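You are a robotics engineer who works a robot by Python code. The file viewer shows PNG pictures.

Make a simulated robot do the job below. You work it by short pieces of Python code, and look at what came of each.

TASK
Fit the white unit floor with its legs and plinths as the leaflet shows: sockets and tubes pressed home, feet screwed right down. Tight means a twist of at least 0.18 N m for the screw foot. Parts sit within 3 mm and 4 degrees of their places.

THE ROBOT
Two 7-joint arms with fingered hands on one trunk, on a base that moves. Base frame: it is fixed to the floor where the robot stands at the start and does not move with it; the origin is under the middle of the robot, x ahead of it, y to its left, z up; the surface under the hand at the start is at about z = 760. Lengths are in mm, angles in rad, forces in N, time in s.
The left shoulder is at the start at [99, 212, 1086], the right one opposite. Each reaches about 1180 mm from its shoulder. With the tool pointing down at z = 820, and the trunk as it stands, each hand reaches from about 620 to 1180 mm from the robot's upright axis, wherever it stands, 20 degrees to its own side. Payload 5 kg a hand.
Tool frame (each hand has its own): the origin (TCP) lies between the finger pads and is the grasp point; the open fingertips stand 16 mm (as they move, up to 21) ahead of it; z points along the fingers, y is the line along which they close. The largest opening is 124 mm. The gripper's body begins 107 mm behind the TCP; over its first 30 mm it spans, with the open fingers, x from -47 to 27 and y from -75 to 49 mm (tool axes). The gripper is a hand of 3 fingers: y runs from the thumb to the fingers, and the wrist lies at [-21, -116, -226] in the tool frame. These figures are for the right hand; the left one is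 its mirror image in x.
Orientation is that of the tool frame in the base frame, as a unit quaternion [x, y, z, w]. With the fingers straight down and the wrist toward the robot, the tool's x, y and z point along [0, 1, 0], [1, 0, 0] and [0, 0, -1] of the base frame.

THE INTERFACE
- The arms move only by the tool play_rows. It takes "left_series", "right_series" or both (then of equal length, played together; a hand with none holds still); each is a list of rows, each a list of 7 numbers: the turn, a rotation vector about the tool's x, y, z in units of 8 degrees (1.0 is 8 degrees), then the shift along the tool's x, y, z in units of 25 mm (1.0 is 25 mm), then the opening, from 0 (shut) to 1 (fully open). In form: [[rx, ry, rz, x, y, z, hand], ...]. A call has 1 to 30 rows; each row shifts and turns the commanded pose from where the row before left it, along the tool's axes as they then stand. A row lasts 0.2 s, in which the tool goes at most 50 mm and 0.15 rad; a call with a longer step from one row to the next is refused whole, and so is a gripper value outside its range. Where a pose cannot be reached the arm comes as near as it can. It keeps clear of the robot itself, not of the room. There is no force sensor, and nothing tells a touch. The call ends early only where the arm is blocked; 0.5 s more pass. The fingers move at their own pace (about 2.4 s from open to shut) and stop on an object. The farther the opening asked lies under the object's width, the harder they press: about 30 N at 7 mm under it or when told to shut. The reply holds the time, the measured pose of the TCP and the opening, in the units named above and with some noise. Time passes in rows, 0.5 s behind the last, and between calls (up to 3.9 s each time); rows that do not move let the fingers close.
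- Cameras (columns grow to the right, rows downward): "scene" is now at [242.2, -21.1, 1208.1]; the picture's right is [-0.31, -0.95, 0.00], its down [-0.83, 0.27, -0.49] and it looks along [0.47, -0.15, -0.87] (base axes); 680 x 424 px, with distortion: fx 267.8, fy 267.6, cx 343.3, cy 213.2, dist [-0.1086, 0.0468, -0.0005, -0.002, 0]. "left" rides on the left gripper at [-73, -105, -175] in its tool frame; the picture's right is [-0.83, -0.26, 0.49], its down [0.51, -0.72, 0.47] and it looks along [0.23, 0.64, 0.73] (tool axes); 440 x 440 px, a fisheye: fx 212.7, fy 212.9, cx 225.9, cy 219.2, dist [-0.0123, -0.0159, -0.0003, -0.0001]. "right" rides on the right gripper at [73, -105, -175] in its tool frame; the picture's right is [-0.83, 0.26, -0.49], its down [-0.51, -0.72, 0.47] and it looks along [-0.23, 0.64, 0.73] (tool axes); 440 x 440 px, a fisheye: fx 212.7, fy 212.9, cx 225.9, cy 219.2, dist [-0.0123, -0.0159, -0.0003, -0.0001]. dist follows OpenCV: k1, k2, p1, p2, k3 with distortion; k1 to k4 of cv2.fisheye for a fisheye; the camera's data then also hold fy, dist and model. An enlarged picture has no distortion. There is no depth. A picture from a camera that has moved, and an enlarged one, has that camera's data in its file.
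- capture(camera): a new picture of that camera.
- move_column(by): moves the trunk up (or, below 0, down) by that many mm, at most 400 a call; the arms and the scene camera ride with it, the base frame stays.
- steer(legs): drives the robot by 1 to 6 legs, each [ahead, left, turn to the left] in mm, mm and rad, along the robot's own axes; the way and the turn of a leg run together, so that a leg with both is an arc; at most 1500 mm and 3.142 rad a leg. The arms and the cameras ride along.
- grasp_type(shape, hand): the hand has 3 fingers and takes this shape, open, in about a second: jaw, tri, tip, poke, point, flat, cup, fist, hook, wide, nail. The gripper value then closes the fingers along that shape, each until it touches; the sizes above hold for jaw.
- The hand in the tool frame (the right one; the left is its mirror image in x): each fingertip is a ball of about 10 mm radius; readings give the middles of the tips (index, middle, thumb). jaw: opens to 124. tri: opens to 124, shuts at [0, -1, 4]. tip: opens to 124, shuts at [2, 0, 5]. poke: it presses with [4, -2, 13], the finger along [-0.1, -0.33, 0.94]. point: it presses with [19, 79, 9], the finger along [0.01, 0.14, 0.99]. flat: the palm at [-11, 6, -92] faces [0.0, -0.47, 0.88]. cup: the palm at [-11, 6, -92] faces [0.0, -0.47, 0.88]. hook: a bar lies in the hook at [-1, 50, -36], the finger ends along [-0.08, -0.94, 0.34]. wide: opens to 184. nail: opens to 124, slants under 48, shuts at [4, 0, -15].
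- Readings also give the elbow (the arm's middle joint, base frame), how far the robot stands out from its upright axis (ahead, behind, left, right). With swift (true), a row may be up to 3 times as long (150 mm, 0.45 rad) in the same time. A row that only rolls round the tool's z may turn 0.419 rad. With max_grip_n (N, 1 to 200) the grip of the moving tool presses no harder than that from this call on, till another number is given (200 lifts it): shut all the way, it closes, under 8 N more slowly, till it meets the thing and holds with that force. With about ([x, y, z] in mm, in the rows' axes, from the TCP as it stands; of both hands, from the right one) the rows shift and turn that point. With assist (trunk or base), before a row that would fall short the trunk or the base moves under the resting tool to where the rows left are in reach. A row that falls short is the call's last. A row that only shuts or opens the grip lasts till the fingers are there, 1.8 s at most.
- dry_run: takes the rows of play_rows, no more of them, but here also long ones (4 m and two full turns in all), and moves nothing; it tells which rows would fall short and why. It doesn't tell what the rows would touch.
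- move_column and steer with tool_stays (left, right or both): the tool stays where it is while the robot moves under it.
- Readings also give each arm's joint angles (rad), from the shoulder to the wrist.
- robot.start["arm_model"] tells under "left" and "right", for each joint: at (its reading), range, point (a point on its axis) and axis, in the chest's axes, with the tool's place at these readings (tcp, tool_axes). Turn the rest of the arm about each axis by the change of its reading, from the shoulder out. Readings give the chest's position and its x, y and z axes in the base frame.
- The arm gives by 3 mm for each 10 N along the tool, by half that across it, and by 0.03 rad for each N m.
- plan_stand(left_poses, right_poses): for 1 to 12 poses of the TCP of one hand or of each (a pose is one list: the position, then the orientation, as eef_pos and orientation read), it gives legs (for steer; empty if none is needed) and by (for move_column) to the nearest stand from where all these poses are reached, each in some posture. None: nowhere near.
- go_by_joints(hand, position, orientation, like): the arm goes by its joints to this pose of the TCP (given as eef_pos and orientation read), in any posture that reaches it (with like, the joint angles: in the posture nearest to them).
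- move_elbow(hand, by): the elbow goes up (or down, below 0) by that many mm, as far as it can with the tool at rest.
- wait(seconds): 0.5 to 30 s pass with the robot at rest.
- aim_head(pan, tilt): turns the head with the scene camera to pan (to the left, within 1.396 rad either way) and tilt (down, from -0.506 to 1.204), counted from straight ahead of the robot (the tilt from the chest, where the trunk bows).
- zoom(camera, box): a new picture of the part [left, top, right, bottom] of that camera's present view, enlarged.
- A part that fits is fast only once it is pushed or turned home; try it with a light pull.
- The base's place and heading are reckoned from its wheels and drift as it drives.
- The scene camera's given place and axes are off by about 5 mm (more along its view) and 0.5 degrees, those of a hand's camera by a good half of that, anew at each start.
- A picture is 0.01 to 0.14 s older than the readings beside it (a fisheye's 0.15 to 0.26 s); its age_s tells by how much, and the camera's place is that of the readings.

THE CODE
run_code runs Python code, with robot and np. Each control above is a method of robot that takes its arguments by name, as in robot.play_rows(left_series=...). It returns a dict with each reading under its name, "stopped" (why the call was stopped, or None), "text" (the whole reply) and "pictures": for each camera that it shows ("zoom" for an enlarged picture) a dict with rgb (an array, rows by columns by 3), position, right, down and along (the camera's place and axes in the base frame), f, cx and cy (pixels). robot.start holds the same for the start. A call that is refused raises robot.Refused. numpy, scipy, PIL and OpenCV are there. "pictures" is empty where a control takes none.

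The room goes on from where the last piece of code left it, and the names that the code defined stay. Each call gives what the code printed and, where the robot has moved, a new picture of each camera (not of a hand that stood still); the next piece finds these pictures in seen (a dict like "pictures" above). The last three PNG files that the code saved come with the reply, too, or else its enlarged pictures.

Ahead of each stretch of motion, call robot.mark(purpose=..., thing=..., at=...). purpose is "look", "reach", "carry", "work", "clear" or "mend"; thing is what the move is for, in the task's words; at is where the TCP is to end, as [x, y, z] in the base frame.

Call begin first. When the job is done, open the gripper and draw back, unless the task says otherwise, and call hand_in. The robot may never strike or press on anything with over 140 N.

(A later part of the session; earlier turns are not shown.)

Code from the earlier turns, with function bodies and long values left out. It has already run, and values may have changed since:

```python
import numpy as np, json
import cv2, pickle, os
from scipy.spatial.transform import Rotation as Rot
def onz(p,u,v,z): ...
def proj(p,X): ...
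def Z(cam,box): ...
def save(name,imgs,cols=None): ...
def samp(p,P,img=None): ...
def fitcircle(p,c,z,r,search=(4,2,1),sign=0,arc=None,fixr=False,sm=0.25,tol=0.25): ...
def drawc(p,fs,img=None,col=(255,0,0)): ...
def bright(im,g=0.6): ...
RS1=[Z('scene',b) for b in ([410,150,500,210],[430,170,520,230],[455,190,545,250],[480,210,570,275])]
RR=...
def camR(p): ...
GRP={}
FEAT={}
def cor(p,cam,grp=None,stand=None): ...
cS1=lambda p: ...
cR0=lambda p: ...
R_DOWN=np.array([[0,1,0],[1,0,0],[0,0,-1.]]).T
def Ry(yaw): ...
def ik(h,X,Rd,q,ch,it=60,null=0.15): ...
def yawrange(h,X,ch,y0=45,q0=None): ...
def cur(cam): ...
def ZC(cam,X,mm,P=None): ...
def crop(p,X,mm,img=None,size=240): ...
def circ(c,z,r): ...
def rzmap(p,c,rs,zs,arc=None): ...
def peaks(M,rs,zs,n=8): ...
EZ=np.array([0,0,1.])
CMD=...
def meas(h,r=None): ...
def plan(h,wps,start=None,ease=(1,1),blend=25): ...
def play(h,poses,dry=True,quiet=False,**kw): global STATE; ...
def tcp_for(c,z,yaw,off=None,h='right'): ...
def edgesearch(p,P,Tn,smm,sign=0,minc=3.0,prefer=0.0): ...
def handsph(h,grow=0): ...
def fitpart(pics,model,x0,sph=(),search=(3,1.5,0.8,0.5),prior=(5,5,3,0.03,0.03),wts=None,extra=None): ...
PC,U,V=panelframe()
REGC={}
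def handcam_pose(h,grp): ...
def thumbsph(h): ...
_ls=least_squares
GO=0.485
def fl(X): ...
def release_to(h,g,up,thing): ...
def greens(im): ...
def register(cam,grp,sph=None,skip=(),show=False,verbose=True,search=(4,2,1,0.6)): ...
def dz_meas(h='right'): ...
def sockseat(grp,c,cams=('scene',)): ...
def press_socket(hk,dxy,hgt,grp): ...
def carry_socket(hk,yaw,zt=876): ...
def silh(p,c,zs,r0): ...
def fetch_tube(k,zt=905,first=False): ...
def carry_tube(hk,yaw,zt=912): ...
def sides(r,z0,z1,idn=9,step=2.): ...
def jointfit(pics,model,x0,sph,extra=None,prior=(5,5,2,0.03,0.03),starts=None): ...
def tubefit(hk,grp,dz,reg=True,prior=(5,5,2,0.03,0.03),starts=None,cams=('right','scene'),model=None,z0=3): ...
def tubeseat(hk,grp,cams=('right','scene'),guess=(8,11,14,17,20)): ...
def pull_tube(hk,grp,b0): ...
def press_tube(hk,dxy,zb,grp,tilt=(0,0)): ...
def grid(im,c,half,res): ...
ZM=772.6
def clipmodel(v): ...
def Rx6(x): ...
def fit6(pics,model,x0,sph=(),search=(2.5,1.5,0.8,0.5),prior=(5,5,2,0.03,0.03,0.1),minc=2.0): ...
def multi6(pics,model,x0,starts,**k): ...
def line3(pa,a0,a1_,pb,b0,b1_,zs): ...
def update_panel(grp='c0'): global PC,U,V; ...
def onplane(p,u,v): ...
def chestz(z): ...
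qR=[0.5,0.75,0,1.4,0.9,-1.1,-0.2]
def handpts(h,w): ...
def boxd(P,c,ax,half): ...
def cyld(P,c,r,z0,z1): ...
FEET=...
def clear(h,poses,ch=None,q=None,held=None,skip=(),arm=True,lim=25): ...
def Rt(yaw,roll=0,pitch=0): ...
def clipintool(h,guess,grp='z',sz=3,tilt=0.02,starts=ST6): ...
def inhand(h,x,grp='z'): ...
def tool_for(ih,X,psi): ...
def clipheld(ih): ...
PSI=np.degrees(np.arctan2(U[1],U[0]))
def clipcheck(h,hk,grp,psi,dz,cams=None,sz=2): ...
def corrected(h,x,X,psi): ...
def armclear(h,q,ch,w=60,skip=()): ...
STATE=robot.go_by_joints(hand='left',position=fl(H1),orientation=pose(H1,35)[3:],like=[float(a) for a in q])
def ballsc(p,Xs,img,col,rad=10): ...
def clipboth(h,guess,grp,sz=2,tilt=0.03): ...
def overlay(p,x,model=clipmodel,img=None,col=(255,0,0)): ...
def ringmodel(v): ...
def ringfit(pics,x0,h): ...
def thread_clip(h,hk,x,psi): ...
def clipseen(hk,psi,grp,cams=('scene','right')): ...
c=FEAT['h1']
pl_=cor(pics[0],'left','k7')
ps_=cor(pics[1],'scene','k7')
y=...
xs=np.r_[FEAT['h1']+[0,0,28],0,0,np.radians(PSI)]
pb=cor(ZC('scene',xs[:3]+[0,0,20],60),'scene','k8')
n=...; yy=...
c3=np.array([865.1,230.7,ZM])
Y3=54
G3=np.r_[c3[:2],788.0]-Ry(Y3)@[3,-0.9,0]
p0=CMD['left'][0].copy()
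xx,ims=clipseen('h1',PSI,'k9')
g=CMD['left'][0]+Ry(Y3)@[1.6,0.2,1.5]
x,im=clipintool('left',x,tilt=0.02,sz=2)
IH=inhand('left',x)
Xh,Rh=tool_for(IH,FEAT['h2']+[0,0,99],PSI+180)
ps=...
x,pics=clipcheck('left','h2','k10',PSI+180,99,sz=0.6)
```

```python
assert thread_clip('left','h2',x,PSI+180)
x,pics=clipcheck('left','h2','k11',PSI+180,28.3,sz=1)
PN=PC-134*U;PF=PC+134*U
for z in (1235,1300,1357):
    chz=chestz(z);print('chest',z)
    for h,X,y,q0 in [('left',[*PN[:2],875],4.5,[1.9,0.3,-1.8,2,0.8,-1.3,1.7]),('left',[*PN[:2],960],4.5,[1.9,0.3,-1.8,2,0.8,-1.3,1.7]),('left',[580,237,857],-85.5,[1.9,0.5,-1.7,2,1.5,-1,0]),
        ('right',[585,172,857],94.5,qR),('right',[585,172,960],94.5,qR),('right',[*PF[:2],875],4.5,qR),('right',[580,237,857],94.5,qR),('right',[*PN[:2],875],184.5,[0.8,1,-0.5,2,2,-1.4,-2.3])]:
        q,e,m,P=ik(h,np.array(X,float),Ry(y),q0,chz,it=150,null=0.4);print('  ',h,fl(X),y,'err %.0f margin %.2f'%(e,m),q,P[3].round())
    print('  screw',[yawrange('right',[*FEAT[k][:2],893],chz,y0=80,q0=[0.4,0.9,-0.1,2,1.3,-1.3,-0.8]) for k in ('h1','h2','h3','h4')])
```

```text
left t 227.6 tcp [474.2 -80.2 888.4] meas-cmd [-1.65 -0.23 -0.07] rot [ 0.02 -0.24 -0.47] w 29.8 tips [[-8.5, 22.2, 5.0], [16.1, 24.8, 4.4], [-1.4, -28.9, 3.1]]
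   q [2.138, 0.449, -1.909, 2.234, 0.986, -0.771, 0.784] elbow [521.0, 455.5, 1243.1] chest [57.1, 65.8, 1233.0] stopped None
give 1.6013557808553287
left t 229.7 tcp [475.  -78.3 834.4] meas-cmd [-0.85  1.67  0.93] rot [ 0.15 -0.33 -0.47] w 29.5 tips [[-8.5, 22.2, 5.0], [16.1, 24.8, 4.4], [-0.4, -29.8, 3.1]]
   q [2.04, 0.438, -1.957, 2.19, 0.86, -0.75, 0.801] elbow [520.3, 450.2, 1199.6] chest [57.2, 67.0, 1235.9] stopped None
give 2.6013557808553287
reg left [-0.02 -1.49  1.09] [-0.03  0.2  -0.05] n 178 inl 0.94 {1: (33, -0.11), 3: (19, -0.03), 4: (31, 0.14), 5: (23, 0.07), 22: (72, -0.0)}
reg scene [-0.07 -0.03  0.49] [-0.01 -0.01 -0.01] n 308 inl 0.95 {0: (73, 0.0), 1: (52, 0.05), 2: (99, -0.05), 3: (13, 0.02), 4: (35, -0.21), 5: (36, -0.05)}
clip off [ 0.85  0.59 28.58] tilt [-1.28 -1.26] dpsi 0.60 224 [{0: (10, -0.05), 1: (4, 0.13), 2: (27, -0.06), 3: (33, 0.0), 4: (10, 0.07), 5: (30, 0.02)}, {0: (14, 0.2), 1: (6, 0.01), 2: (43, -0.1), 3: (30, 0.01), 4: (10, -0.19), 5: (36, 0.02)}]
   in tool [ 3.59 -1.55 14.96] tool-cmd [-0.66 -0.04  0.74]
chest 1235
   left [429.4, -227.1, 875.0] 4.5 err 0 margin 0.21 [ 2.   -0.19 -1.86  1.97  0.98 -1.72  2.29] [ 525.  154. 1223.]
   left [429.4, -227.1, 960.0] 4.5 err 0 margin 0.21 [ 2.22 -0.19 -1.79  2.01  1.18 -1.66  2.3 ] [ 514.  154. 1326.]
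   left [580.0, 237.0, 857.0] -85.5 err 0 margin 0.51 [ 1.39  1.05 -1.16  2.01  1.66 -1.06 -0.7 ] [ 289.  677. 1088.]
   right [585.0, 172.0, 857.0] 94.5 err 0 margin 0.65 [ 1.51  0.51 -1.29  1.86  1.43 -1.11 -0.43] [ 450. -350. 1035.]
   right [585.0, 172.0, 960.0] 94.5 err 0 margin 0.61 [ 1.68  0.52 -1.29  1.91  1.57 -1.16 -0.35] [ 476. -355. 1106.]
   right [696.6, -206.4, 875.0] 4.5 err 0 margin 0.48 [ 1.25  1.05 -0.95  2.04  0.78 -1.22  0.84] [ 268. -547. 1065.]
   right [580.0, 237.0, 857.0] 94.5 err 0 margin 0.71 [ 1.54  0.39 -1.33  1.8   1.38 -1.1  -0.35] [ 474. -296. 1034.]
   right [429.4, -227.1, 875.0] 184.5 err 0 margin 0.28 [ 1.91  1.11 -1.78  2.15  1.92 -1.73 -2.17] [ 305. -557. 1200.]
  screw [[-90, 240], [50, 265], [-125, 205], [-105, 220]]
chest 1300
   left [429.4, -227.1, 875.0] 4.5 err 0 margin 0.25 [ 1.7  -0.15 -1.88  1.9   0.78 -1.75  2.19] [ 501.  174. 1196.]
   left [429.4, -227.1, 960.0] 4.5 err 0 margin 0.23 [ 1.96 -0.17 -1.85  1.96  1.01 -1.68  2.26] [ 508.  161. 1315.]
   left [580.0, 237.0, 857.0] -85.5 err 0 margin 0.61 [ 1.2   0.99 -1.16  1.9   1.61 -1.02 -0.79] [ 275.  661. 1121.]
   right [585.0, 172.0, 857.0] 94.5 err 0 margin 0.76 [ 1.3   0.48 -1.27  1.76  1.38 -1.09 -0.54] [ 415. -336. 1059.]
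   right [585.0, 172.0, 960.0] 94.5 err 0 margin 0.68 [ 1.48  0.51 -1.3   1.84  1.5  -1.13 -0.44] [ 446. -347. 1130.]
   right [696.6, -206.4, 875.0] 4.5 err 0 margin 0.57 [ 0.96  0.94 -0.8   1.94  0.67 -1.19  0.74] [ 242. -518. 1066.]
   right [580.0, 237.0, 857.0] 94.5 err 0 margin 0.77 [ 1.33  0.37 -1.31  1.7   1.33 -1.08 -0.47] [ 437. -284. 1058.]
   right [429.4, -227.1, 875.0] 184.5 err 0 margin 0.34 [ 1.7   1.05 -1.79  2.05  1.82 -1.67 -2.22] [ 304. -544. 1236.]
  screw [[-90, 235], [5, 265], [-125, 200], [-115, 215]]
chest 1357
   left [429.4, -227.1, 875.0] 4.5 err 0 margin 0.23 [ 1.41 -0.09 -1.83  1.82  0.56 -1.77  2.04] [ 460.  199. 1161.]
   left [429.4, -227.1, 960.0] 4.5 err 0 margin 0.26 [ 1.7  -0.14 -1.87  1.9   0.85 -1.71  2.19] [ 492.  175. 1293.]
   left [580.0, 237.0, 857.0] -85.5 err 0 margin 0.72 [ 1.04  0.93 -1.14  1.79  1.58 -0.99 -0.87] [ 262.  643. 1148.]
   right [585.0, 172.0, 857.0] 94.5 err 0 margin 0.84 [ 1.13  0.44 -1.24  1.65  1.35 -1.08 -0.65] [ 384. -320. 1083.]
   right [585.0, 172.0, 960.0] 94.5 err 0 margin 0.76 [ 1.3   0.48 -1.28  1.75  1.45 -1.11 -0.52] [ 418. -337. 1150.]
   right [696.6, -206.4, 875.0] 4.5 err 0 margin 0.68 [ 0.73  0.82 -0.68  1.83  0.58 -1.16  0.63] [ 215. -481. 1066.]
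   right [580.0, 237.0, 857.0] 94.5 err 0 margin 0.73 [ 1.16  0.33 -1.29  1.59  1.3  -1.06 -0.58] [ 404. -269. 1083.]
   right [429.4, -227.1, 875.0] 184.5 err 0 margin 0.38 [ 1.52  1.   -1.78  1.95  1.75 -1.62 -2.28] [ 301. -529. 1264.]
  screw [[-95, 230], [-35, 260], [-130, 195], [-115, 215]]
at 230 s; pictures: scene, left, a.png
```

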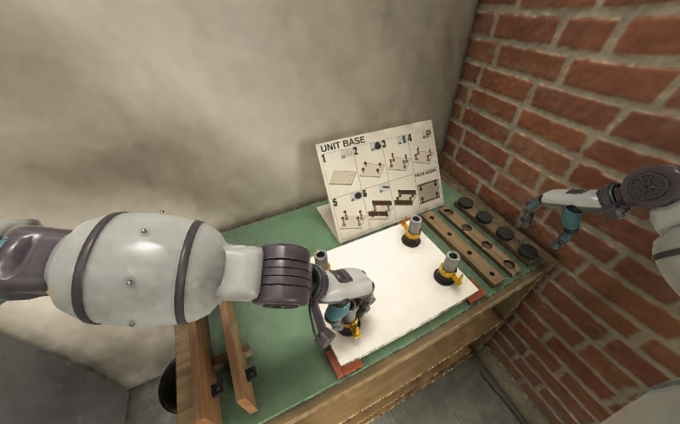

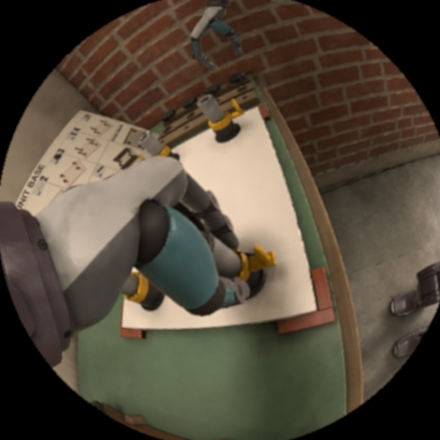

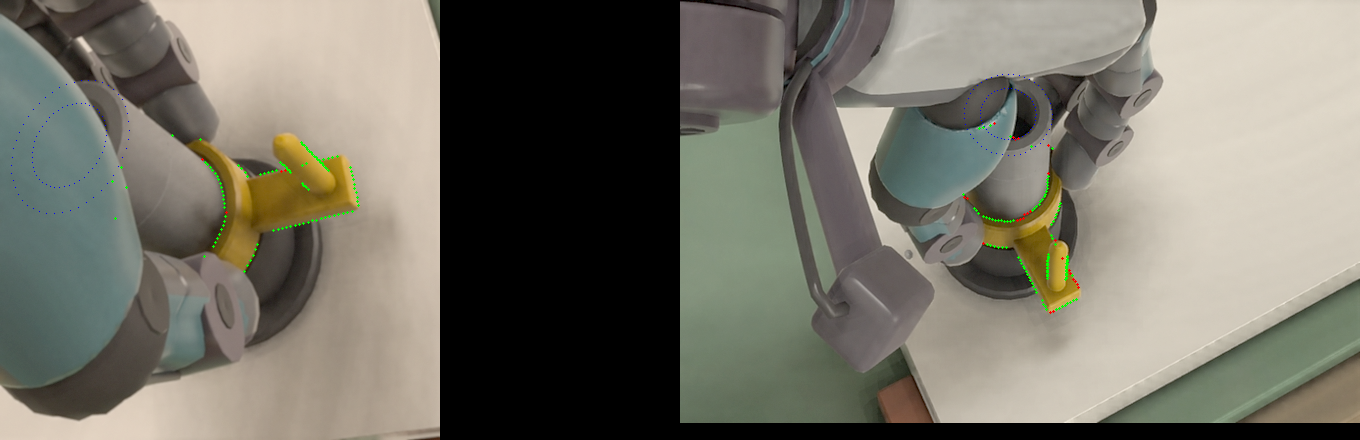

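```python
release_to('left',GO,80,'clip')
p0=CMD['left'][0].copy();PARK=np.array([590,345,975.])
ps=plan('left',[(p0+[0,0,30],None,None,12),(np.r_[p0[:2],930],None,None,26),(PARK,-85.5,0.3,42)],blend=25)
clear('left',ps,lim=60)
play('left',ps+ps[-1:]*2)
REGC.clear()
ims=[]
for hk,psi in (('h2',PSI+180),('h4',PSI+180),('h1',PSI),('h3',PSI)):
    xx,im=clipseen(hk,psi,'k12',cams=('scene','left') if hk in('h1','h2') else ('scene','right'))
register('right','f0');register('scene','f0')
fa=cor(ZC('right',FEET['f4']-[0,0,5],80),'right','f0');fb=cor(ZC('scene',FEET['f3']-[0,0,5],60),'scene','f0');fc=cor(ZC('right',FEET['f2']-[0,0,5],80),'right','f0')
save('a.png',[bright(fa['rgb'],0.5),bright(fc['rgb'],0.5),bright(fb['rgb'],0.5)],2)
rs=np.arange(20,30,0.25);zs=np.arange(788,812,0.5)
for p,k in [(fb,'f3'),(fb,'f2'),(cS1(RS1[1]),'f1'),(cS1(RS1[1]),'f2'),(fc,'f2'),(fa,'f4')]:
    M=rzmap(p,FEET[k],rs,zs);print(k,[tuple(map(float,a)) for a in peaks(M,rs,zs,5)])
```

```text
clear {'table': (51.1, 0, 'hand', 8), 'cabinet': (37.3, 16, 'arm', 41), 'h2': (12.6, 2, 'hand', 16)} margin 0.23 ikerr 0.0 q end [ 2.12  1.28 -1.69  2.    2.06 -1.06 -0.92] elbow [ 247.77  726.15 1231.2 ]
left t 235.4 tcp [590.3 343.2 974.3] meas-cmd [ 0.3 -1.8 -0.7] rot [-0.22 -0.35 -0.37] w 38.9 tips [[-8.1, 27.9, 5.0], [15.3, 28.8, 5.3], [0.1, -29.0, 3.2]]
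   q [2.318, 1.264, -1.93, 2.0, 2.117, -1.002, -0.969] elbow [250.1, 723.3, 1261.1] chest [57.4, 66.6, 1236.3] stopped None
h2 clip off [ 0.68  0.58 27.89] dpsi 0.31 242 [{0: (29, 0.12), 1: (15, 0.06), 2: (40, -0.12), 3: (32, 0.09), 4: (10, 0.04), 5: (36, 0.06)}, {0: (39, -0.13), 1: (16, 0.01), 2: (34, -0.09), 3: (25, -0.21), 4: (10, 0.1), 5: (17, 0.03)}]
h4 clip off [-0.66 -0.64 28.03] dpsi 0.13 150 [{0: (30, -0.08), 1: (15, 0.09), 2: (44, 0.18), 3: (33, -0.01), 4: (10, 0.04), 5: (36, 0.13)}]
h1 clip off [ 0.28 -0.24 28.01] dpsi -4.54 195 [{0: (41, -0.05), 1: (15, 0.15), 2: (44, -0.07), 3: (3, -0.57), 4: (1, 0.49), 5: (6, -0.32)}, {0: (38, -0.08), 1: (16, 0.09), 2: (18, 0.32), 3: (36, 0.14), 4: (10, 0.35), 5: (18, -0.29)}]
h3 clip off [ 0.89 -1.33 27.13] dpsi 2.14 214 [{0: (41, -0.4), 1: (10, 0.11), 2: (44, -0.04), 3: (32, 0.11), 4: (8, 0.14), 5: (32, -0.23)}, {0: (40, -0.05), 1: (14, -0.2), 2: (38, -0.21), 3: (17, 0.02), 4: (1, 0.11), 5: (30, -0.23)}]
reg right [ 0. -0. -0.] [ 0.    0.01 -0.02] n 19 inl 1.00 {0: (19, 0.05)}
reg scene [-0.04 -0.35  0.3 ] [-0.03 -0.02 -0.03] n 313 inl 1.00 {0: (88, -0.02), 1: (52, 0.01), 2: (99, -0.04), 3: (74, 0.06)}
f3 [(26.5, 806.5, 0.089), (26.0, 794.5, 0.074), (27.5, 799.0, 0.051), (22.2, 791.0, 0.045), (20.5, 789.5, 0.044)]
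f2 [(26.5, 806.5, 0.098), (26.8, 795.0, 0.087), (20.8, 790.0, 0.046), (20.5, 801.5, 0.041), (29.8, 801.5, 0.041)]
f1 [(26.8, 806.5, 0.113), (24.2, 808.5, 0.082), (26.8, 794.5, 0.072), (22.2, 791.5, 0.067), (29.2, 808.5, 0.061)]
f2 [(26.0, 806.5, 0.09), (27.0, 795.0, 0.086), (25.2, 808.0, 0.084), (22.5, 792.0, 0.081), (25.5, 794.0, 0.078)]
f2 [(26.8, 807.5, 0.094), (26.0, 795.0, 0.093), (29.8, 798.5, 0.086), (22.8, 791.5, 0.078), (21.5, 790.0, 0.074)]
f4 [(27.8, 806.0, 0.083), (28.8, 804.0, 0.083), (26.5, 800.0, 0.082), (26.0, 797.5, 0.081), (27.2, 804.0, 0.078)]
at 235 s; pictures: scene, left, a.png
```

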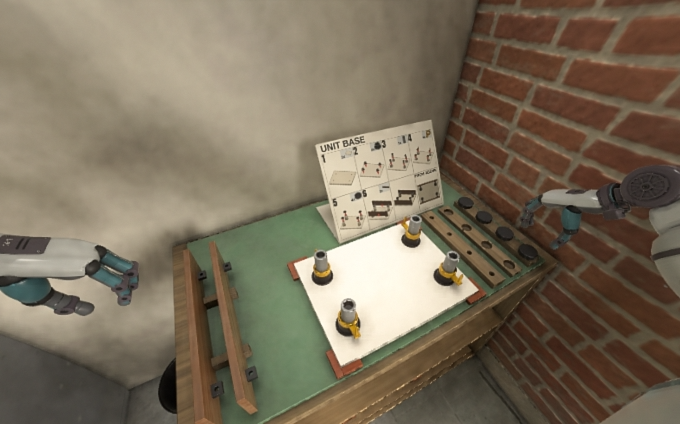

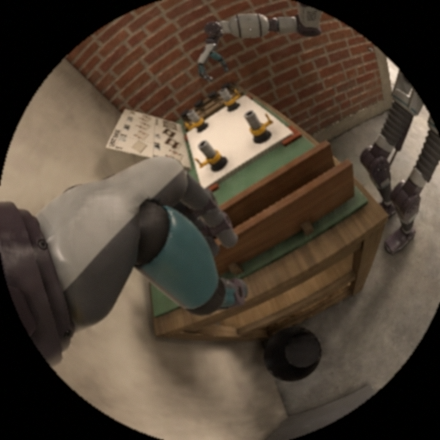

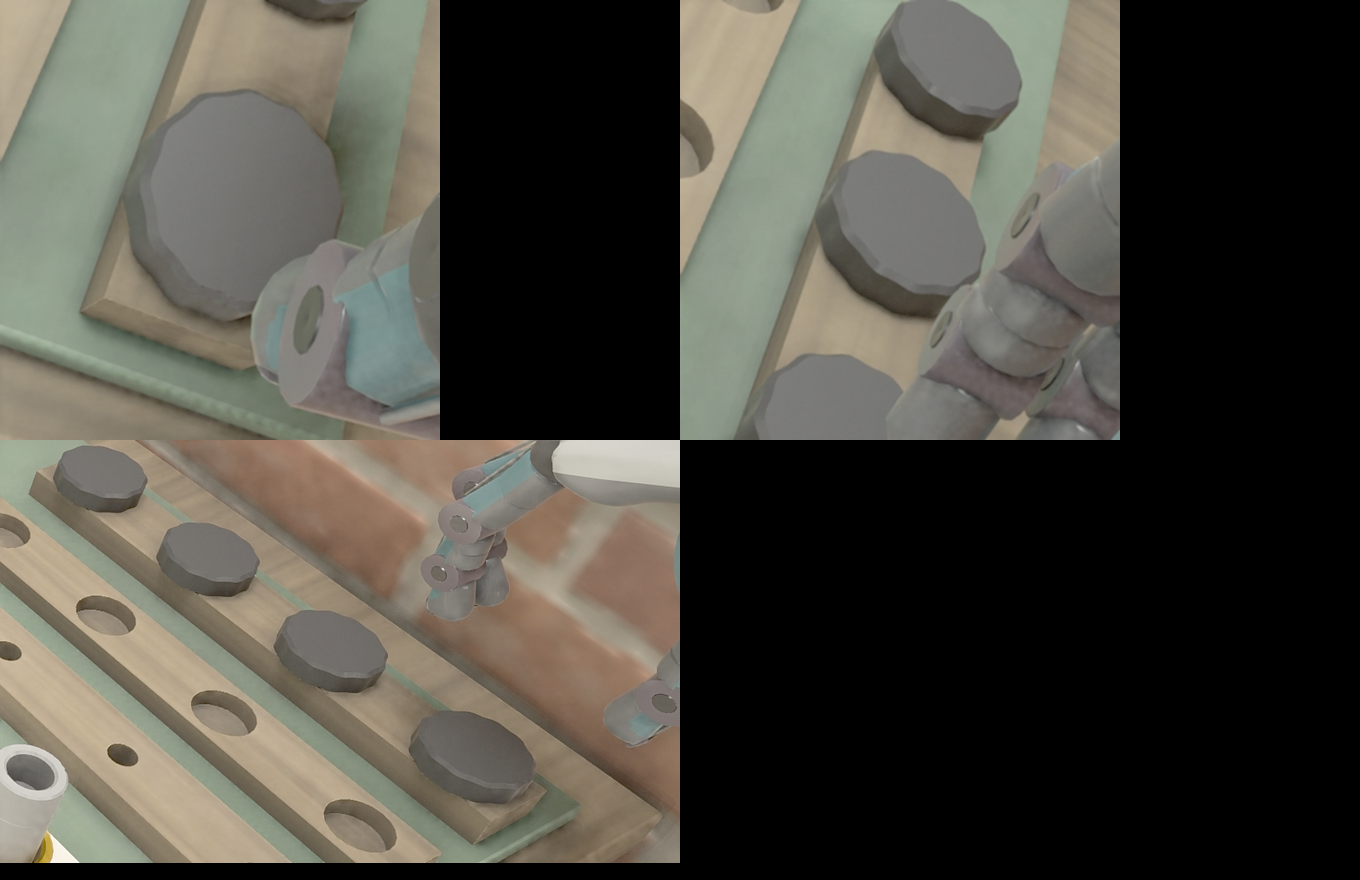

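```python
FOOT=[(26.4,0.8,(-80,80),0,2),(26.3,12.7,(100,260),0,2)]
GRP['right','z']=np.zeros(6)
def footfit(pics,x0,sph=(),prior=(5,5,0.02,0.0005,0.0005),starts=None):
    best=None
    for d in starts or [(0,0,0),(1.5,0,0),(-1.5,0,0),(0,1.5,0),(0,-1.5,0)]:
        x,info,ims=fitpart(pics,FOOT,np.r_[np.array(x0[:3])+d,x0[3:]],sph,search=(2.5,1.6,1.3),prior=prior)
        s=sum(greens(i) for i in ims)
        if best is None or s>best[0]: best=(s,x,info,ims)
    return best[1:]
ims=[];FB={}
for k in FEET:
    b=np.r_[FEET[k][:2],794.0,0,0]
    ps_=cor(ZC('scene',FEET[k]-[0,0,5],60),'scene','f0');pr_=cor(ZC('right',FEET[k]-[0,0,5],80),'right','z')
    xa,ia,ima=footfit([ps_],b);xb,ib,imb=footfit([pr_],b,thumbsph('right')+handsph('right')[:22]);print(k,xa[:2],xb[:2],ia,ib)
    FB[k]=np.r_[(xa[:2]+xb[:2])/2,794.0];ims+=[crop(ps_,FEET[k]-[0,0,7],75,ima[0],300),crop(pr_,FEET[k]-[0,0,7],75,imb[0],300)]
save('b.png',ims,4)
GF=0.52
pt,_=handcam_pose('right','z');print('tool-cmd',pt-CMD['right'][0])
g=tcp_for(FB['f4'],809.5,2)
robot.mark(purpose='reach',thing='screw foot',at=fl(g))
ps=plan('right',[(g+[0,0,24],2,GF,14),(g,2,GF,7)],blend=3)
play('right',ps+ps[-1:]*2)
def footintool(guess,grp='z',sz=0.02,tilt=0.0005):
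    p=cor(ZC('right',guess[:3]+[0,0,7],90),'right',grp)
    x,info,im=footfit([p],np.r_[guess[:3],0,0],thumbsph('right'),(5,5,sz,tilt,tilt));pt,Rt_=handcam_pose('right',grp)
    print('foot',x[:3],np.degrees(x[3:]),info,'in tool',Rt_.T@(x[:3]-pt),'tool-cmd',pt-CMD['right'][0]);return x,im[0]
x,im=footintool(FB['f4']);save('a.png',[im])
```

```text
f1 [ 720.08 -628.95] [ 719.45 -630.81] [{0: (39, -0.28), 1: (40, -0.27)}] [{0: (35, -0.11), 1: (40, -0.13)}]
f2 [ 635.58 -635.97] [ 635.15 -637.5 ] [{0: (40, -0.26), 1: (40, -0.21)}] [{0: (30, -0.16), 1: (31, -0.07)}]
f3 [ 550.91 -642.53] [ 550.78 -644.29] [{0: (38, -0.18), 1: (40, -0.19)}] [{0: (36, -0.14), 1: (17, -0.19)}]
f4 [ 466.33 -649.37] [ 466.59 -650.93] [{0: (40, -0.15), 1: (39, -0.12)}] [{0: (36, -0.04), 1: (30, 0.03)}]
tool-cmd [ 0.95 -1.85  0.2 ]
right t 237.5 tcp [ 467.2 -647.9  809.8] meas-cmd [-0.06 -0.78  0.3 ] rot [-0.16 -0.   -0.06] w 63.9 tips [[9.1, 40.4, 5.3], [-16.0, 41.6, 5.2], [0.7, -43.0, 3.8]]
   q [0.007, 0.81, 0.785, 1.81, 1.166, -1.232, -0.361] elbow [-48.3, -510.2, 939.0] chest [57.4, 66.9, 1236.3] stopped None
foot [ 466.41 -651.29  794.  ] [0. 0.] [{0: (26, 0.01), 1: (16, 0.04)}] in tool [-1.9  -1.97 17.05] tool-cmd [ 1.06 -2.14  1.55]
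at 238 s; pictures: scene, right, b.png, a.png
```

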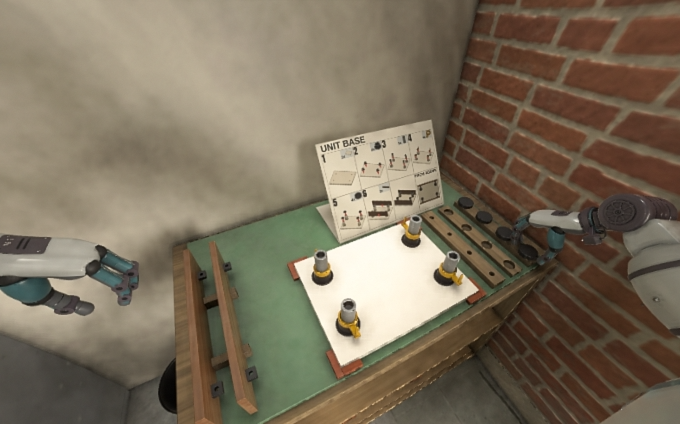

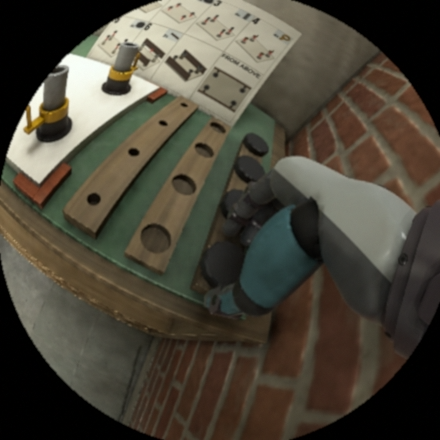

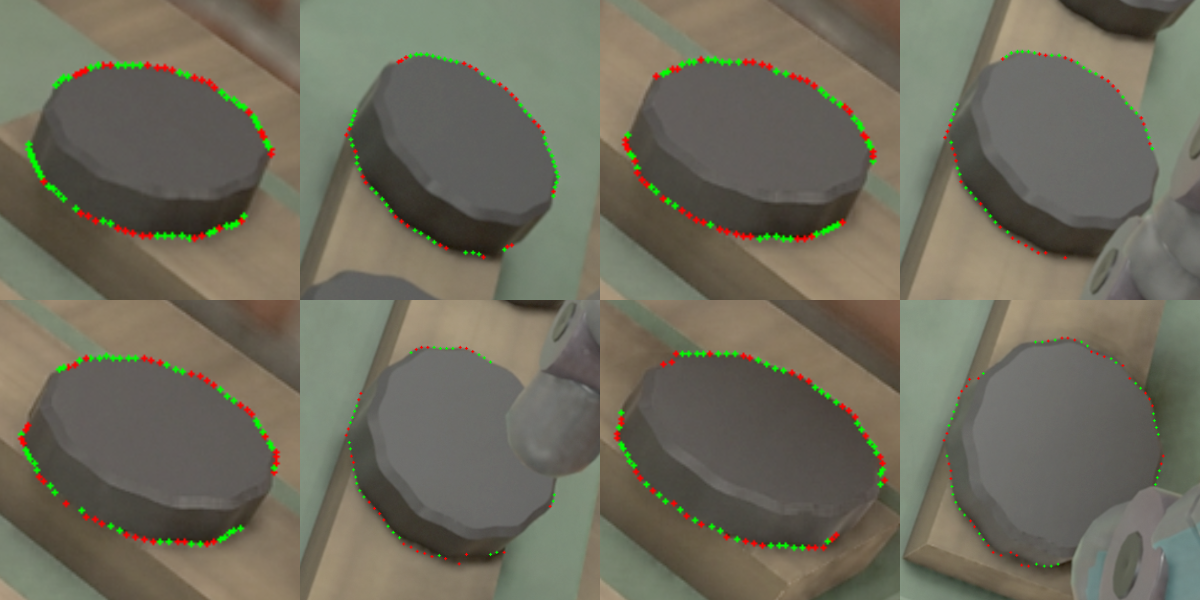

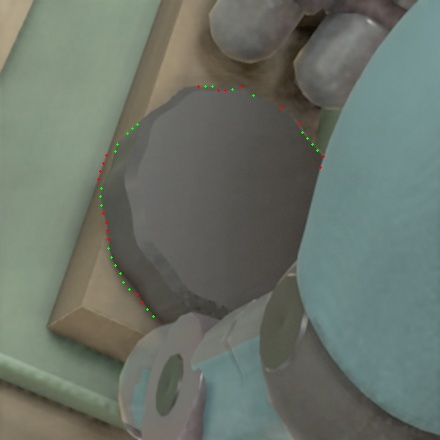

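```python
g=CMD['right'][0]+Ry(2)@[0.8,-0.6,1.0]
play('right',[(g,CMD['right'][1],GF)]+[(g,CMD['right'][1],0.0)]*5)
assert 34<STATE['right_width']<50
ZT=FEAT['h4'][2]+90.1
def footheld(): return np.array([[-3,-1,8],[-3,-1,26]],float),np.array([27,10.])
Y0=185
def carry_foot(hk,yaw,zb=28,via=None):
    g=CMD['right'][0].copy();t=tcp_for(FEAT[hk],ZT+15+zb,yaw);mid=np.r_[0.55*g[:2]+0.45*t[:2],940];mid[1]=max(mid[1],-520)
    ps=plan('right',[(g+[0,0,26],None,None,9),(g+[0,25,85],5,None,26),(mid,45,None,36),(np.r_[t[:2],942]+0.25*(mid-np.r_[t[:2],940]),(45+yaw)/2,None,36),(t+[0,0,12],yaw,None,30),(t,yaw,None,8)],blend=22)
    print(len(ps));clear('right',ps,held=footheld(),lim=30)
    robot.mark(purpose='carry',thing='screw foot',at=fl(t-[0,0,zb-8]))
    play('right',ps+ps[-1:]*2)
carry_foot('h4',Y0)
print([l for l in STATE['text'].split('\n') if 'allow' in l])
for cam in ('right','scene','left'): register(cam,'f1')
c=FEAT['h4']+[0,0,110]
pa=cor(ZC('right',c,110),'right','f1');pb=cor(ZC('scene',c,70),'scene','f1');pl_=cor(cur('left'),'left','f1');u,v=proj(pl_,c);pc=cor(Z('left',[u-14,v-14,u+14,v+14]),'left','f1')
save('a.png',[bright(pa['rgb'],0.5),bright(pc['rgb'],0.5),bright(pb['rgb'],0.5)],2)
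```

```text
right t 239.4 tcp [ 466.8 -647.4  808.4] meas-cmd [ 0.17 -1.06 -0.1 ] rot [-0.16 -0.   -0.06] w 40.7 tips [[9.2, 29.7, 5.3], [-14.6, 30.2, 3.4], [-1.0, -34.0, 2.9]]
   q [0.007, 0.81, 0.785, 1.808, 1.166, -1.23, -0.361] elbow [-48.3, -510.2, 939.0] chest [57.4, 66.9, 1236.3] stopped None
33
clear {'table': (4.4, 0, 'held', 37), 'h4': (6.8, 32, 'held', 37), 'f3': (14.7, 0, 'hand', 1), 'f4': (-29.5, 0, 'held', 36)} margin 0.34 ikerr 0.0 q end [-0.36  2.11  0.47  1.95  2.09 -1.59 -2.65] elbow [ 291.11 -548.04 1371.58]
right t 246.9 tcp [ 499.6 -370.8  925.8] meas-cmd [ 0.79 -0.68  2.05] rot [0.15 0.17 0.11] w 40.1 tips [[9.2, 29.7, 5.3], [-15.9, 28.8, 3.5], [-0.1, -33.4, 3.1]]
   q [1.936, 1.265, -1.58, 1.948, 1.869, -1.993, -2.482] elbow [252.8, -590.5, 1201.8] chest [57.4, 66.6, 1234.8] stopped None
["right joints allow a turn about the tool's z of: [5.236, -0.524]"]
reg right [-1.22  0.36  0.49] [-0.   -0.09  0.03] n 54 inl 0.98 {2: (31, 0.01), 3: (23, 0.01)}
reg scene [-0.18 -0.31  0.35] [-0.03 -0.01 -0.04] n 307 inl 0.99 {0: (88, -0.1), 1: (51, 0.01), 2: (94, -0.05), 3: (74, 0.05)}
reg left [-1.67 -2.42  1.53] [-0.09  0.19 -0.09] n 311 inl 1.00 {0: (89, 0.01), 1: (52, -0.01), 2: (99, 0.01), 3: (71, 0.0)}
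at 247 s; pictures: scene, right, a.png
```

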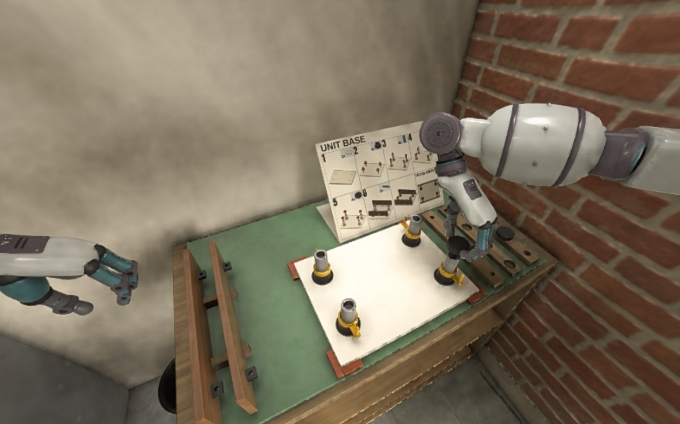

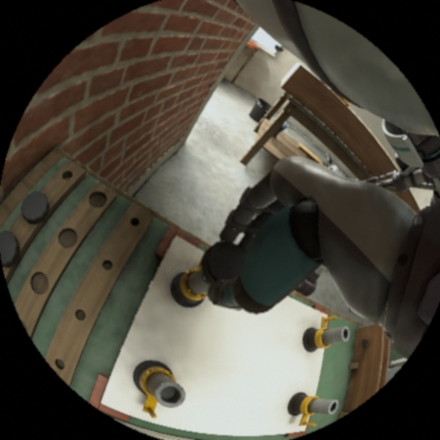

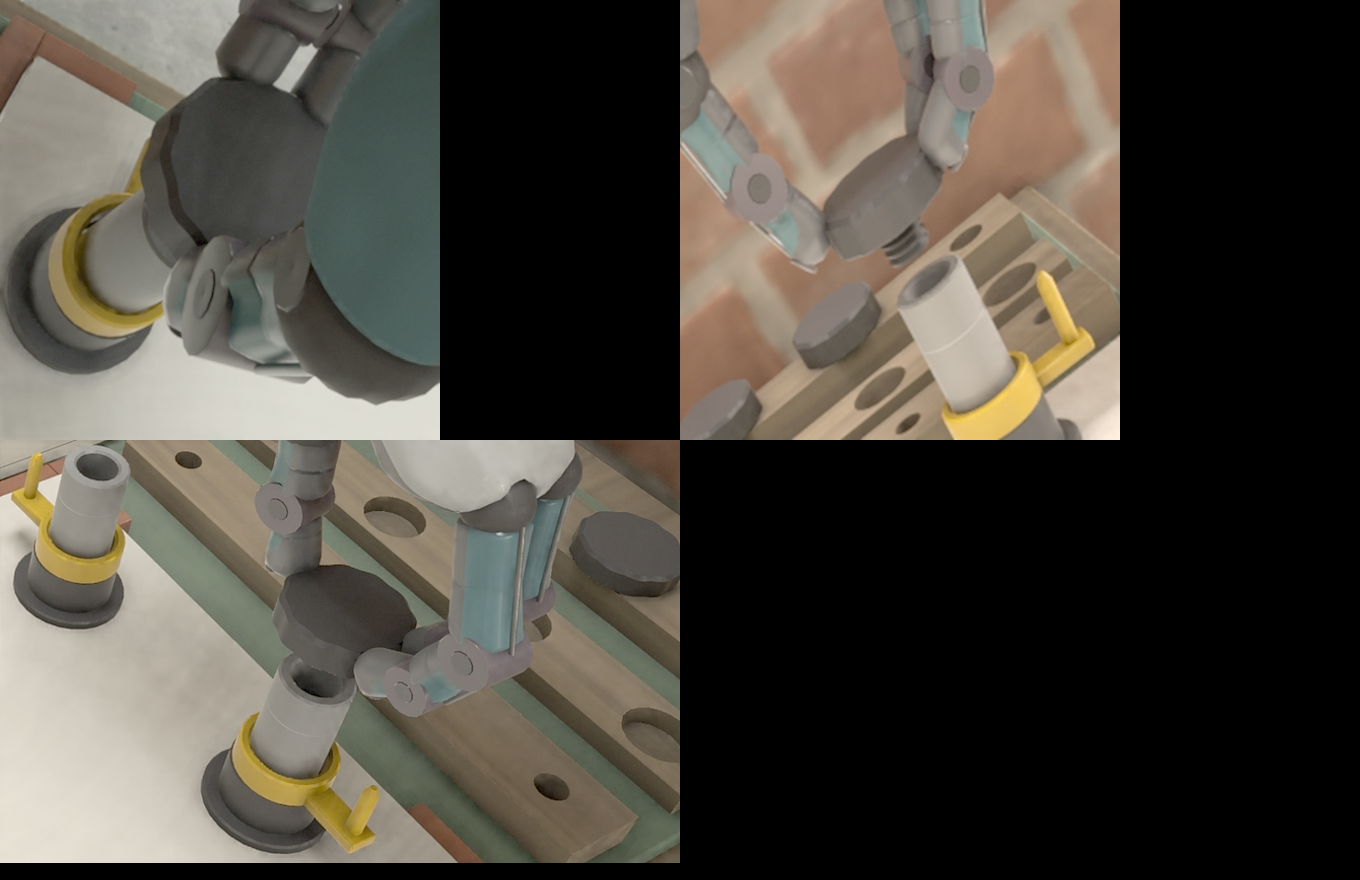

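```python
def setreg(ks):
    REGC.clear()
    for k in ks: REGC[k]=(FEAT[k]+[0,0,88.9],10.1)
setreg(['h1','h2','h3'])
for cam in ('right','scene','left'): register(cam,'f1')
pa,pb,pc=cor(pa,'right','f1'),cor(pb,'scene','f1'),cor(pc,'left','f1');c=FEAT['h4']
sph=thumbsph('right')+[(meas('right')[0]+meas('right')[1]@np.array(t),10.5) for t in STATE['right_fingertips'][:2]]
FOOT=[(26.3,0.8,(-80,80),0,2),(26.2,12.7,(100,260),0,2)]
x,info,ims=footfit([pa,pb,pc],np.r_[c+[0,0,119.5],0,0],sph,(5,5,2,0.02,0.02));print(x[:3]-c,np.degrees(x[3:]),info)
im=ims[2]
for z in (0,-10,-14,-16,-18): drawc(pc,circ(x,x[2]+z,9.8),im,(0,0,255) if z else (255,255,0))
drawc(pc,circ(c,c[2]+89,16),im,(255,0,255));drawc(pb,circ(c,c[2]+89,16),ims[1],(255,0,255))
save('a.png',[ims[0],ims[1],cv2.resize(im[120:340,120:340],None,fx=3,fy=3,interpolation=cv2.INTER_NEAREST),cv2.resize(bright(pc['rgb'],0.5)[120:340,120:340],None,fx=3,fy=3,interpolation=cv2.INTER_CUBIC)],2)
# profile down the near side of the stud
v=pc['position']-x[:3];v[2]=0;v/=np.linalg.norm(v);zs=np.arange(0,-22,-0.5)
print(np.c_[zs,samp(pc,x[:3]+9.8*v+zs[:,None]*EZ).mean(-1)].T.round(1))
```

```text
reg right [-0.86  0.83  0.01] [ 0.07 -0.13  0.05] n 83 inl 0.87 {2: (31, 0.01), 3: (23, 0.01), 5: (18, 0.18), 6: (11, -0.18)}
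reg scene [-0.18  0.06  0.39] [-0.01 -0.01 -0.06] n 411 inl 0.91 {0: (88, -0.02), 1: (52, 0.0), 2: (91, -0.04), 3: (74, 0.01), 4: (36, -0.2), 5: (34, -0.19), 6: (36, -0.03)}
reg left [-1.93 -2.02  1.79] [-0.06  0.23 -0.12] n 411 inl 0.87 {0: (89, 0.06), 1: (52, -0.01), 2: (99, 0.01), 3: (71, -0.01), 4: (28, -0.01), 5: (36, 0.24), 6: (36, 0.39)}
[  1.08  -2.92 117.92] [-2.39  1.09] [{0: (23, -0.17), 1: (11, -0.22)}, {0: (22, -0.03), 1: (34, 0.29)}, {0: (40, 0.04), 1: (27, -0.06)}]
[[  0.   -0.5  -1.   -1.5  -2.   -2.5  -3.   -3.5  -4.   -4.5  -5.   -5.5  -6.   -6.5  -7.   -7.5  -8.   -8.5  -9.   -9.5 -10.  -10.5 -11.  -11.5 -12.  -12.5
  -13.  -13.5 -14.  -14.5 -15.  -15.5 -16.  -16.5 -17.  -17.5 -18.  -18.5 -19.  -19.5 -20.  -20.5 -21.  -21.5]
 [ 55.2  55.5  55.   54.7  55.9  56.   56.4  56.2  55.6  57.2  58.   45.1  21.3   8.2  10.   17.4  27.1  32.   26.7  18.8  17.5  19.7  26.   35.1  41.1  38.
   31.1  29.5  30.   35.8  42.3  45.7  46.8  49.1  61.4  83.9  95.4  98.7 101.7 106.2 106.  100.   81.   61.3]]
at 247 s; pictures: a.png
```

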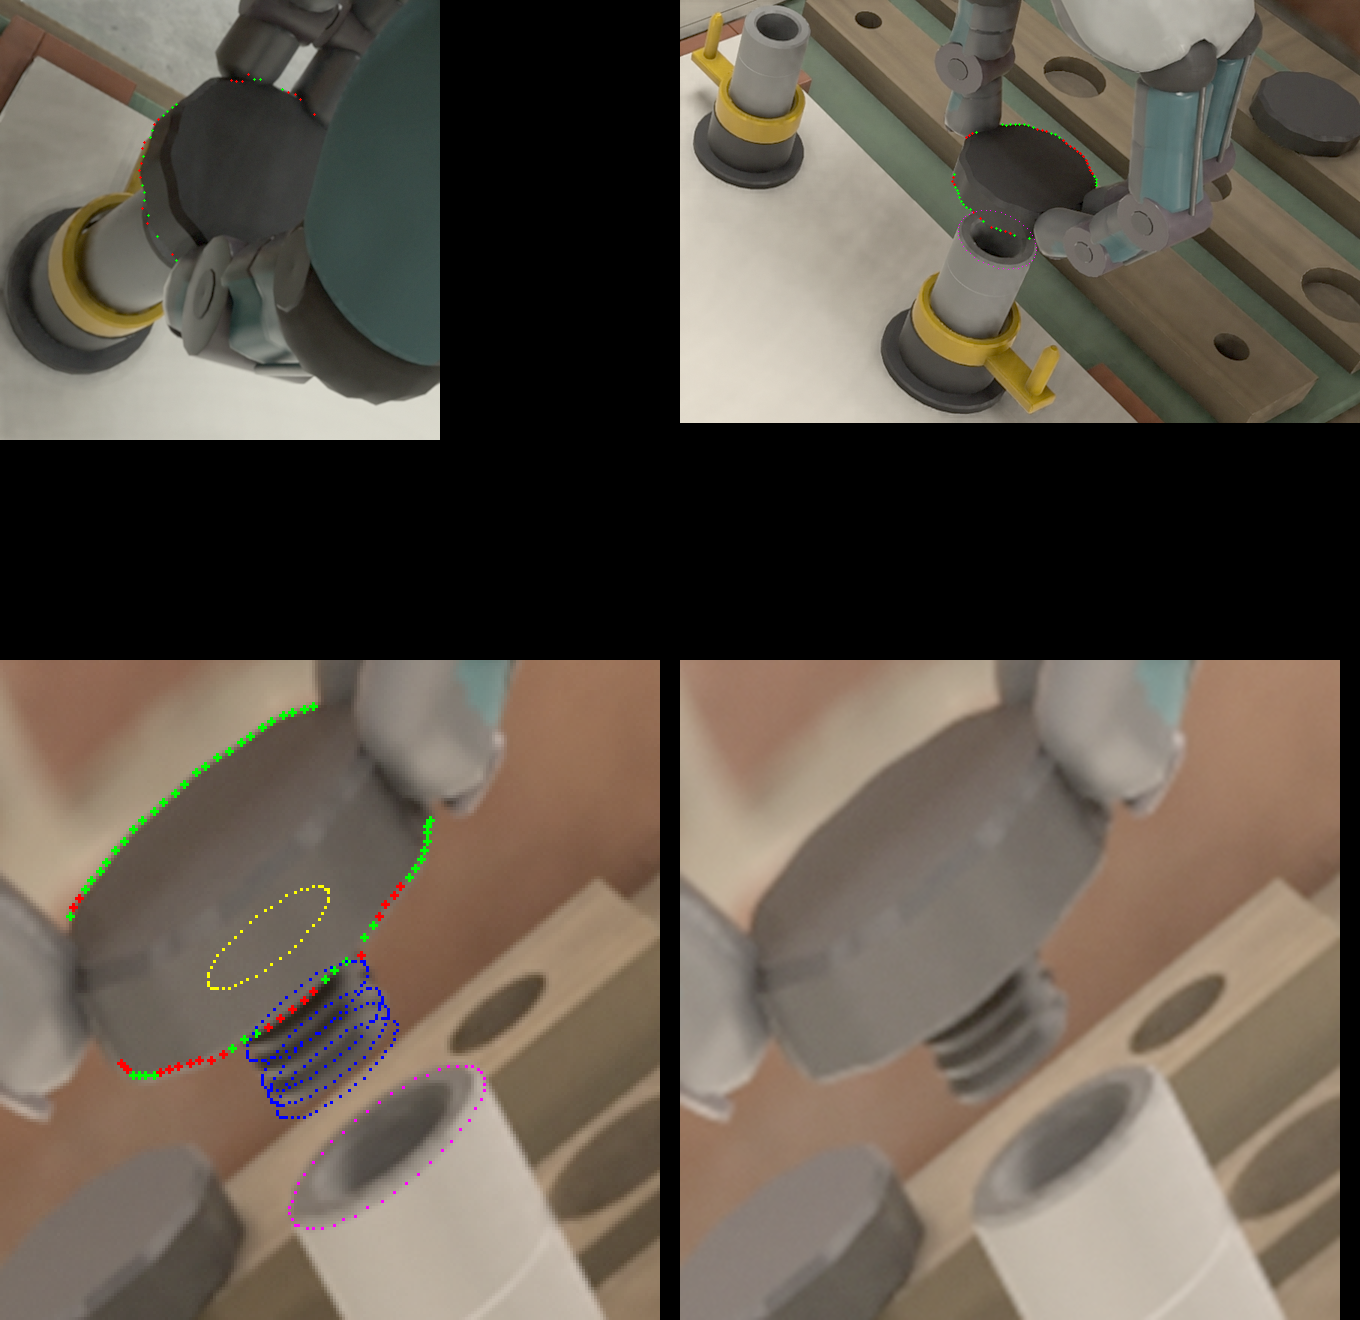

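```python
# outline of a racked foot, from the earlier right-hand enlargement
best=[]
for p,k in [(cR0(RR[5]),'f3'),(cR0(RR[6]),'f1')]:
    f=fitcircle(p,FB[k]+[0,0,12.7],806.7,26.2,search=(2.5,1.5),sign=1,arc=(-130,50),tol=1.0)
    v=p['position']-f['c'];az=np.arctan2(v[1],v[0]);th=az+np.radians(np.arange(100,260,1.));P=f['c']+26.2*np.stack([np.cos(th),np.sin(th),0*th],-1)
    uv,n,ok,sc=edgesearch(p,P,np.stack([np.sin(th),-np.cos(th),0*th],-1),1.6,1,2);Q=onz(p,uv[:,0],uv[:,1],806.7)[ok]
    def rs_(a):
        d=Q[:,:2]-a[:2];t=np.arctan2(d[:,1],d[:,0])-a[5];return np.hypot(*d.T)-(a[2]+a[3]*np.cos(12*t)+a[4]*np.cos(24*t))
    o=min((_ls(rs_,np.r_[f['c'][:2],26.2,0.5,0.1,ph],loss='soft_l1',f_scale=0.15) for ph in np.radians([0,8,16,24])),key=lambda o:o.cost);print(o.x,np.std(rs_(o.x)))
def footmodel(v):
    L=[];Tn=[];ids=[];az=np.arctan2(v[1],v[0])
    def arc(dr,z,a0,a1,k):
        th=az+np.radians(np.arange(a0,a1,2.5));f=lambda t:(26.25+dr+0.55*np.cos(12*t)+0.12*np.cos(24*t))[:,None]*np.stack([np.cos(t),np.sin(t)],-1)
        P=f(th);d=f(th-0.005)-f(th+0.005);d/=np.linalg.norm(d,axis=1,keepdims=True)
        L.append(np.c_[P,np.full(len(th),z)]);Tn.append(np.c_[d,0*th]);ids.extend([k]*len(th))
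    arc(0,0.9,-80,80,0);arc(0,12.7,100,260,1);arc(0,12.7,-70,70,2)
    return np.concatenate(L),np.concatenate(Tn),np.array(ids)
PH=[0,0.087,0.175,0.262,0.349,0.436]
for ps_,k in [([cor(ZC('scene',FB['f3']+[0,0,7],60),'scene','f1'),cR0(RR[5]),cS1(RS1[2])],'f3')]:
    for p in ps_:
        y,info,ims,n=multi6([p],footmodel,np.r_[FB[k],0,0,0],[(0,0,0,0,0,a) for a in PH],prior=(5,5,0.02,0.001,0.001,0.2),search=(2,1,0.6,0.5),minc=1.0);print(y[:3],np.degrees(y[5])%30,n,info)
def footjoint(pics,x0,sph,prior=(5,5,2,0.03,0.03,0.2),xy=((0,0),)):
    y,info,ims,n=multi6(pics,footmodel,np.r_[x0[:5],0],[(a,b,0,0,0,ph) for ph in PH for a,b in xy],prior=prior,search=(2,1.2,0.7,0.5),minc=0.8,sph=sph)
    return y,info,ims,n
for x0 in (x,np.r_[x[:3],0,0],np.r_[c+[0,-1.5,119],0,0]):
    y,info,ims,n=footjoint([pa,pb,pc],x0,sph);print(y[:3]-c,np.degrees(y[3:5]),np.degrees(y[5])%30,n,info)
save('a.png',[ims[0],ims[2],ims[1]],2)
```

```text
[ 551.32 -643.63   26.46    0.47   -0.01    0.35] 0.11549176039810266
[ 720.79 -630.32   26.38    0.46   -0.02    0.34] 0.059312005372558006
[ 551.04 -642.53  794.  ] 19.210930851536396 123 [{0: (60, -0.15), 1: (55, -0.24), 2: (53, -0.0)}]
[ 551.18 -643.54  794.  ] 20.285447748062936 98 [{0: (39, -0.1), 1: (48, -0.26), 2: (46, -0.1)}]
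[ 550.3 -642.4  794. ] 19.282907628515872 90 [{0: (43, -0.07), 1: (22, -0.02), 2: (43, 0.0)}]
[  1.1   -3.11 118.01] [-1.86  1.06] 23.70641866976239 235 [{0: (41, -0.03), 1: (16, -0.01), 2: (33, -0.17)}, {0: (33, -0.3), 1: (33, 0.16), 2: (25, -0.07)}, {0: (45, -0.11), 1: (43, -0.08), 2: (41, 0.1)}]
[  0.87  -3.26 117.96] [-1.92  1.21] 24.93171094862273 238 [{0: (40, 0.0), 1: (18, -0.16), 2: (34, -0.14)}, {0: (30, -0.23), 1: (32, -0.01), 2: (23, -0.12)}, {0: (50, -0.07), 1: (42, -0.05), 2: (39, 0.05)}]
[  1.14  -3.02 118.05] [-1.78  1.08] 23.107717028925002 228 [{0: (38, -0.06), 1: (16, -0.09), 2: (32, -0.16)}, {0: (36, -0.32), 1: (34, 0.16), 2: (24, -0.03)}, {0: (48, -0.14), 1: (43, -0.08), 2: (42, 0.06)}]
at 247 s; pictures: a.png
```

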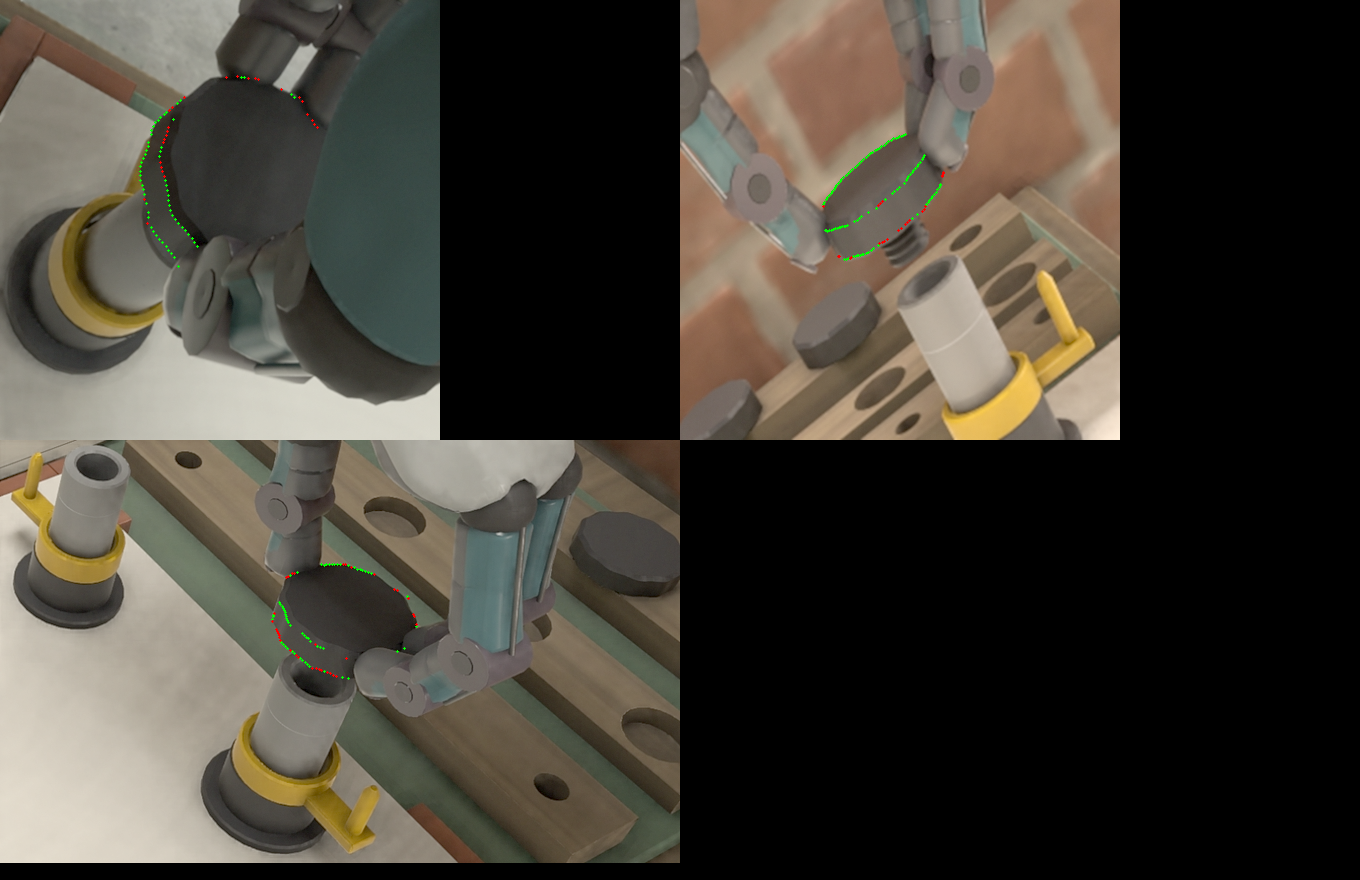

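```python
def footmodel(v):
    L=[];Tn=[];ids=[];az=np.arctan2(v[1],v[0])
    def arc(dr,z,a0,a1,k):
        th=az+np.radians(np.arange(a0,a1,2.5));f=lambda t:(26.15+dr+0.47*np.cos(12*t))[:,None]*np.stack([np.cos(t),np.sin(t)],-1)
        P=f(th);d=f(th-0.005)-f(th+0.005);d/=np.linalg.norm(d,axis=1,keepdims=True)
        L.append(np.c_[P,np.full(len(th),z)]);Tn.append(np.c_[d,0*th]);ids.extend([k]*len(th))
    arc(0,0.9,-80,80,0);arc(0,12.7,100,260,1);arc(0,12.7,-70,70,2)
    return np.concatenate(L),np.concatenate(Tn),np.array(ids)
pa2=cor(ZC('right',c+[0,0,125],70),'right','f1');out=[]
for p in (pa2,pb,pc):
    y,info,ims,n=footjoint([p],np.r_[c+[1,-2.5,118],0,0],sph,prior=(5,5,0.02,0.04,0.04,0.2),xy=((0,0),(1.2,0),(-1.2,0),(0,1.2),(0,-1.2)));print(y[:3]-c,np.degrees(y[3:5]),np.degrees(y[5])%30,n,info);out.append(ims[0])
pt,Rt_=handcam_pose('right','f1');print('tool-cmd',pt-CMD['right'][0],'tool rel',pt-c)
save('a.png',[cv2.resize(out[0],None,fx=1.5,fy=1.5),cv2.resize(np.clip(255*(pa2['rgb']/120.)**0.7,0,255).astype(np.uint8),None,fx=1.5,fy=1.5),cv2.resize(out[1][80:300,240:460],None,fx=3,fy=3),cv2.resize(out[2][100:320,110:330],None,fx=3,fy=3)],2)
```

```text
[  0.67  -3.13 118.  ] [-0.59  1.5 ] 24.381052464340918 86 [{0: (39, -0.05), 1: (23, -0.05), 2: (36, 0.02)}]
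[  1.31  -2.4  118.  ] [-1.2   0.27] 23.982082361090352 108 [{0: (40, -0.06), 1: (55, -0.04), 2: (23, 0.04)}]
[  0.86  -3.15 118.  ] [-2.07  1.03] 24.757450318018375 111 [{0: (49, -0.11), 1: (43, -0.04), 2: (37, 0.05)}]
tool-cmd [ 1.22 -2.78  1.54] tool rel [  0.59  -5.85 134.64]
at 247 s; pictures: a.png
```

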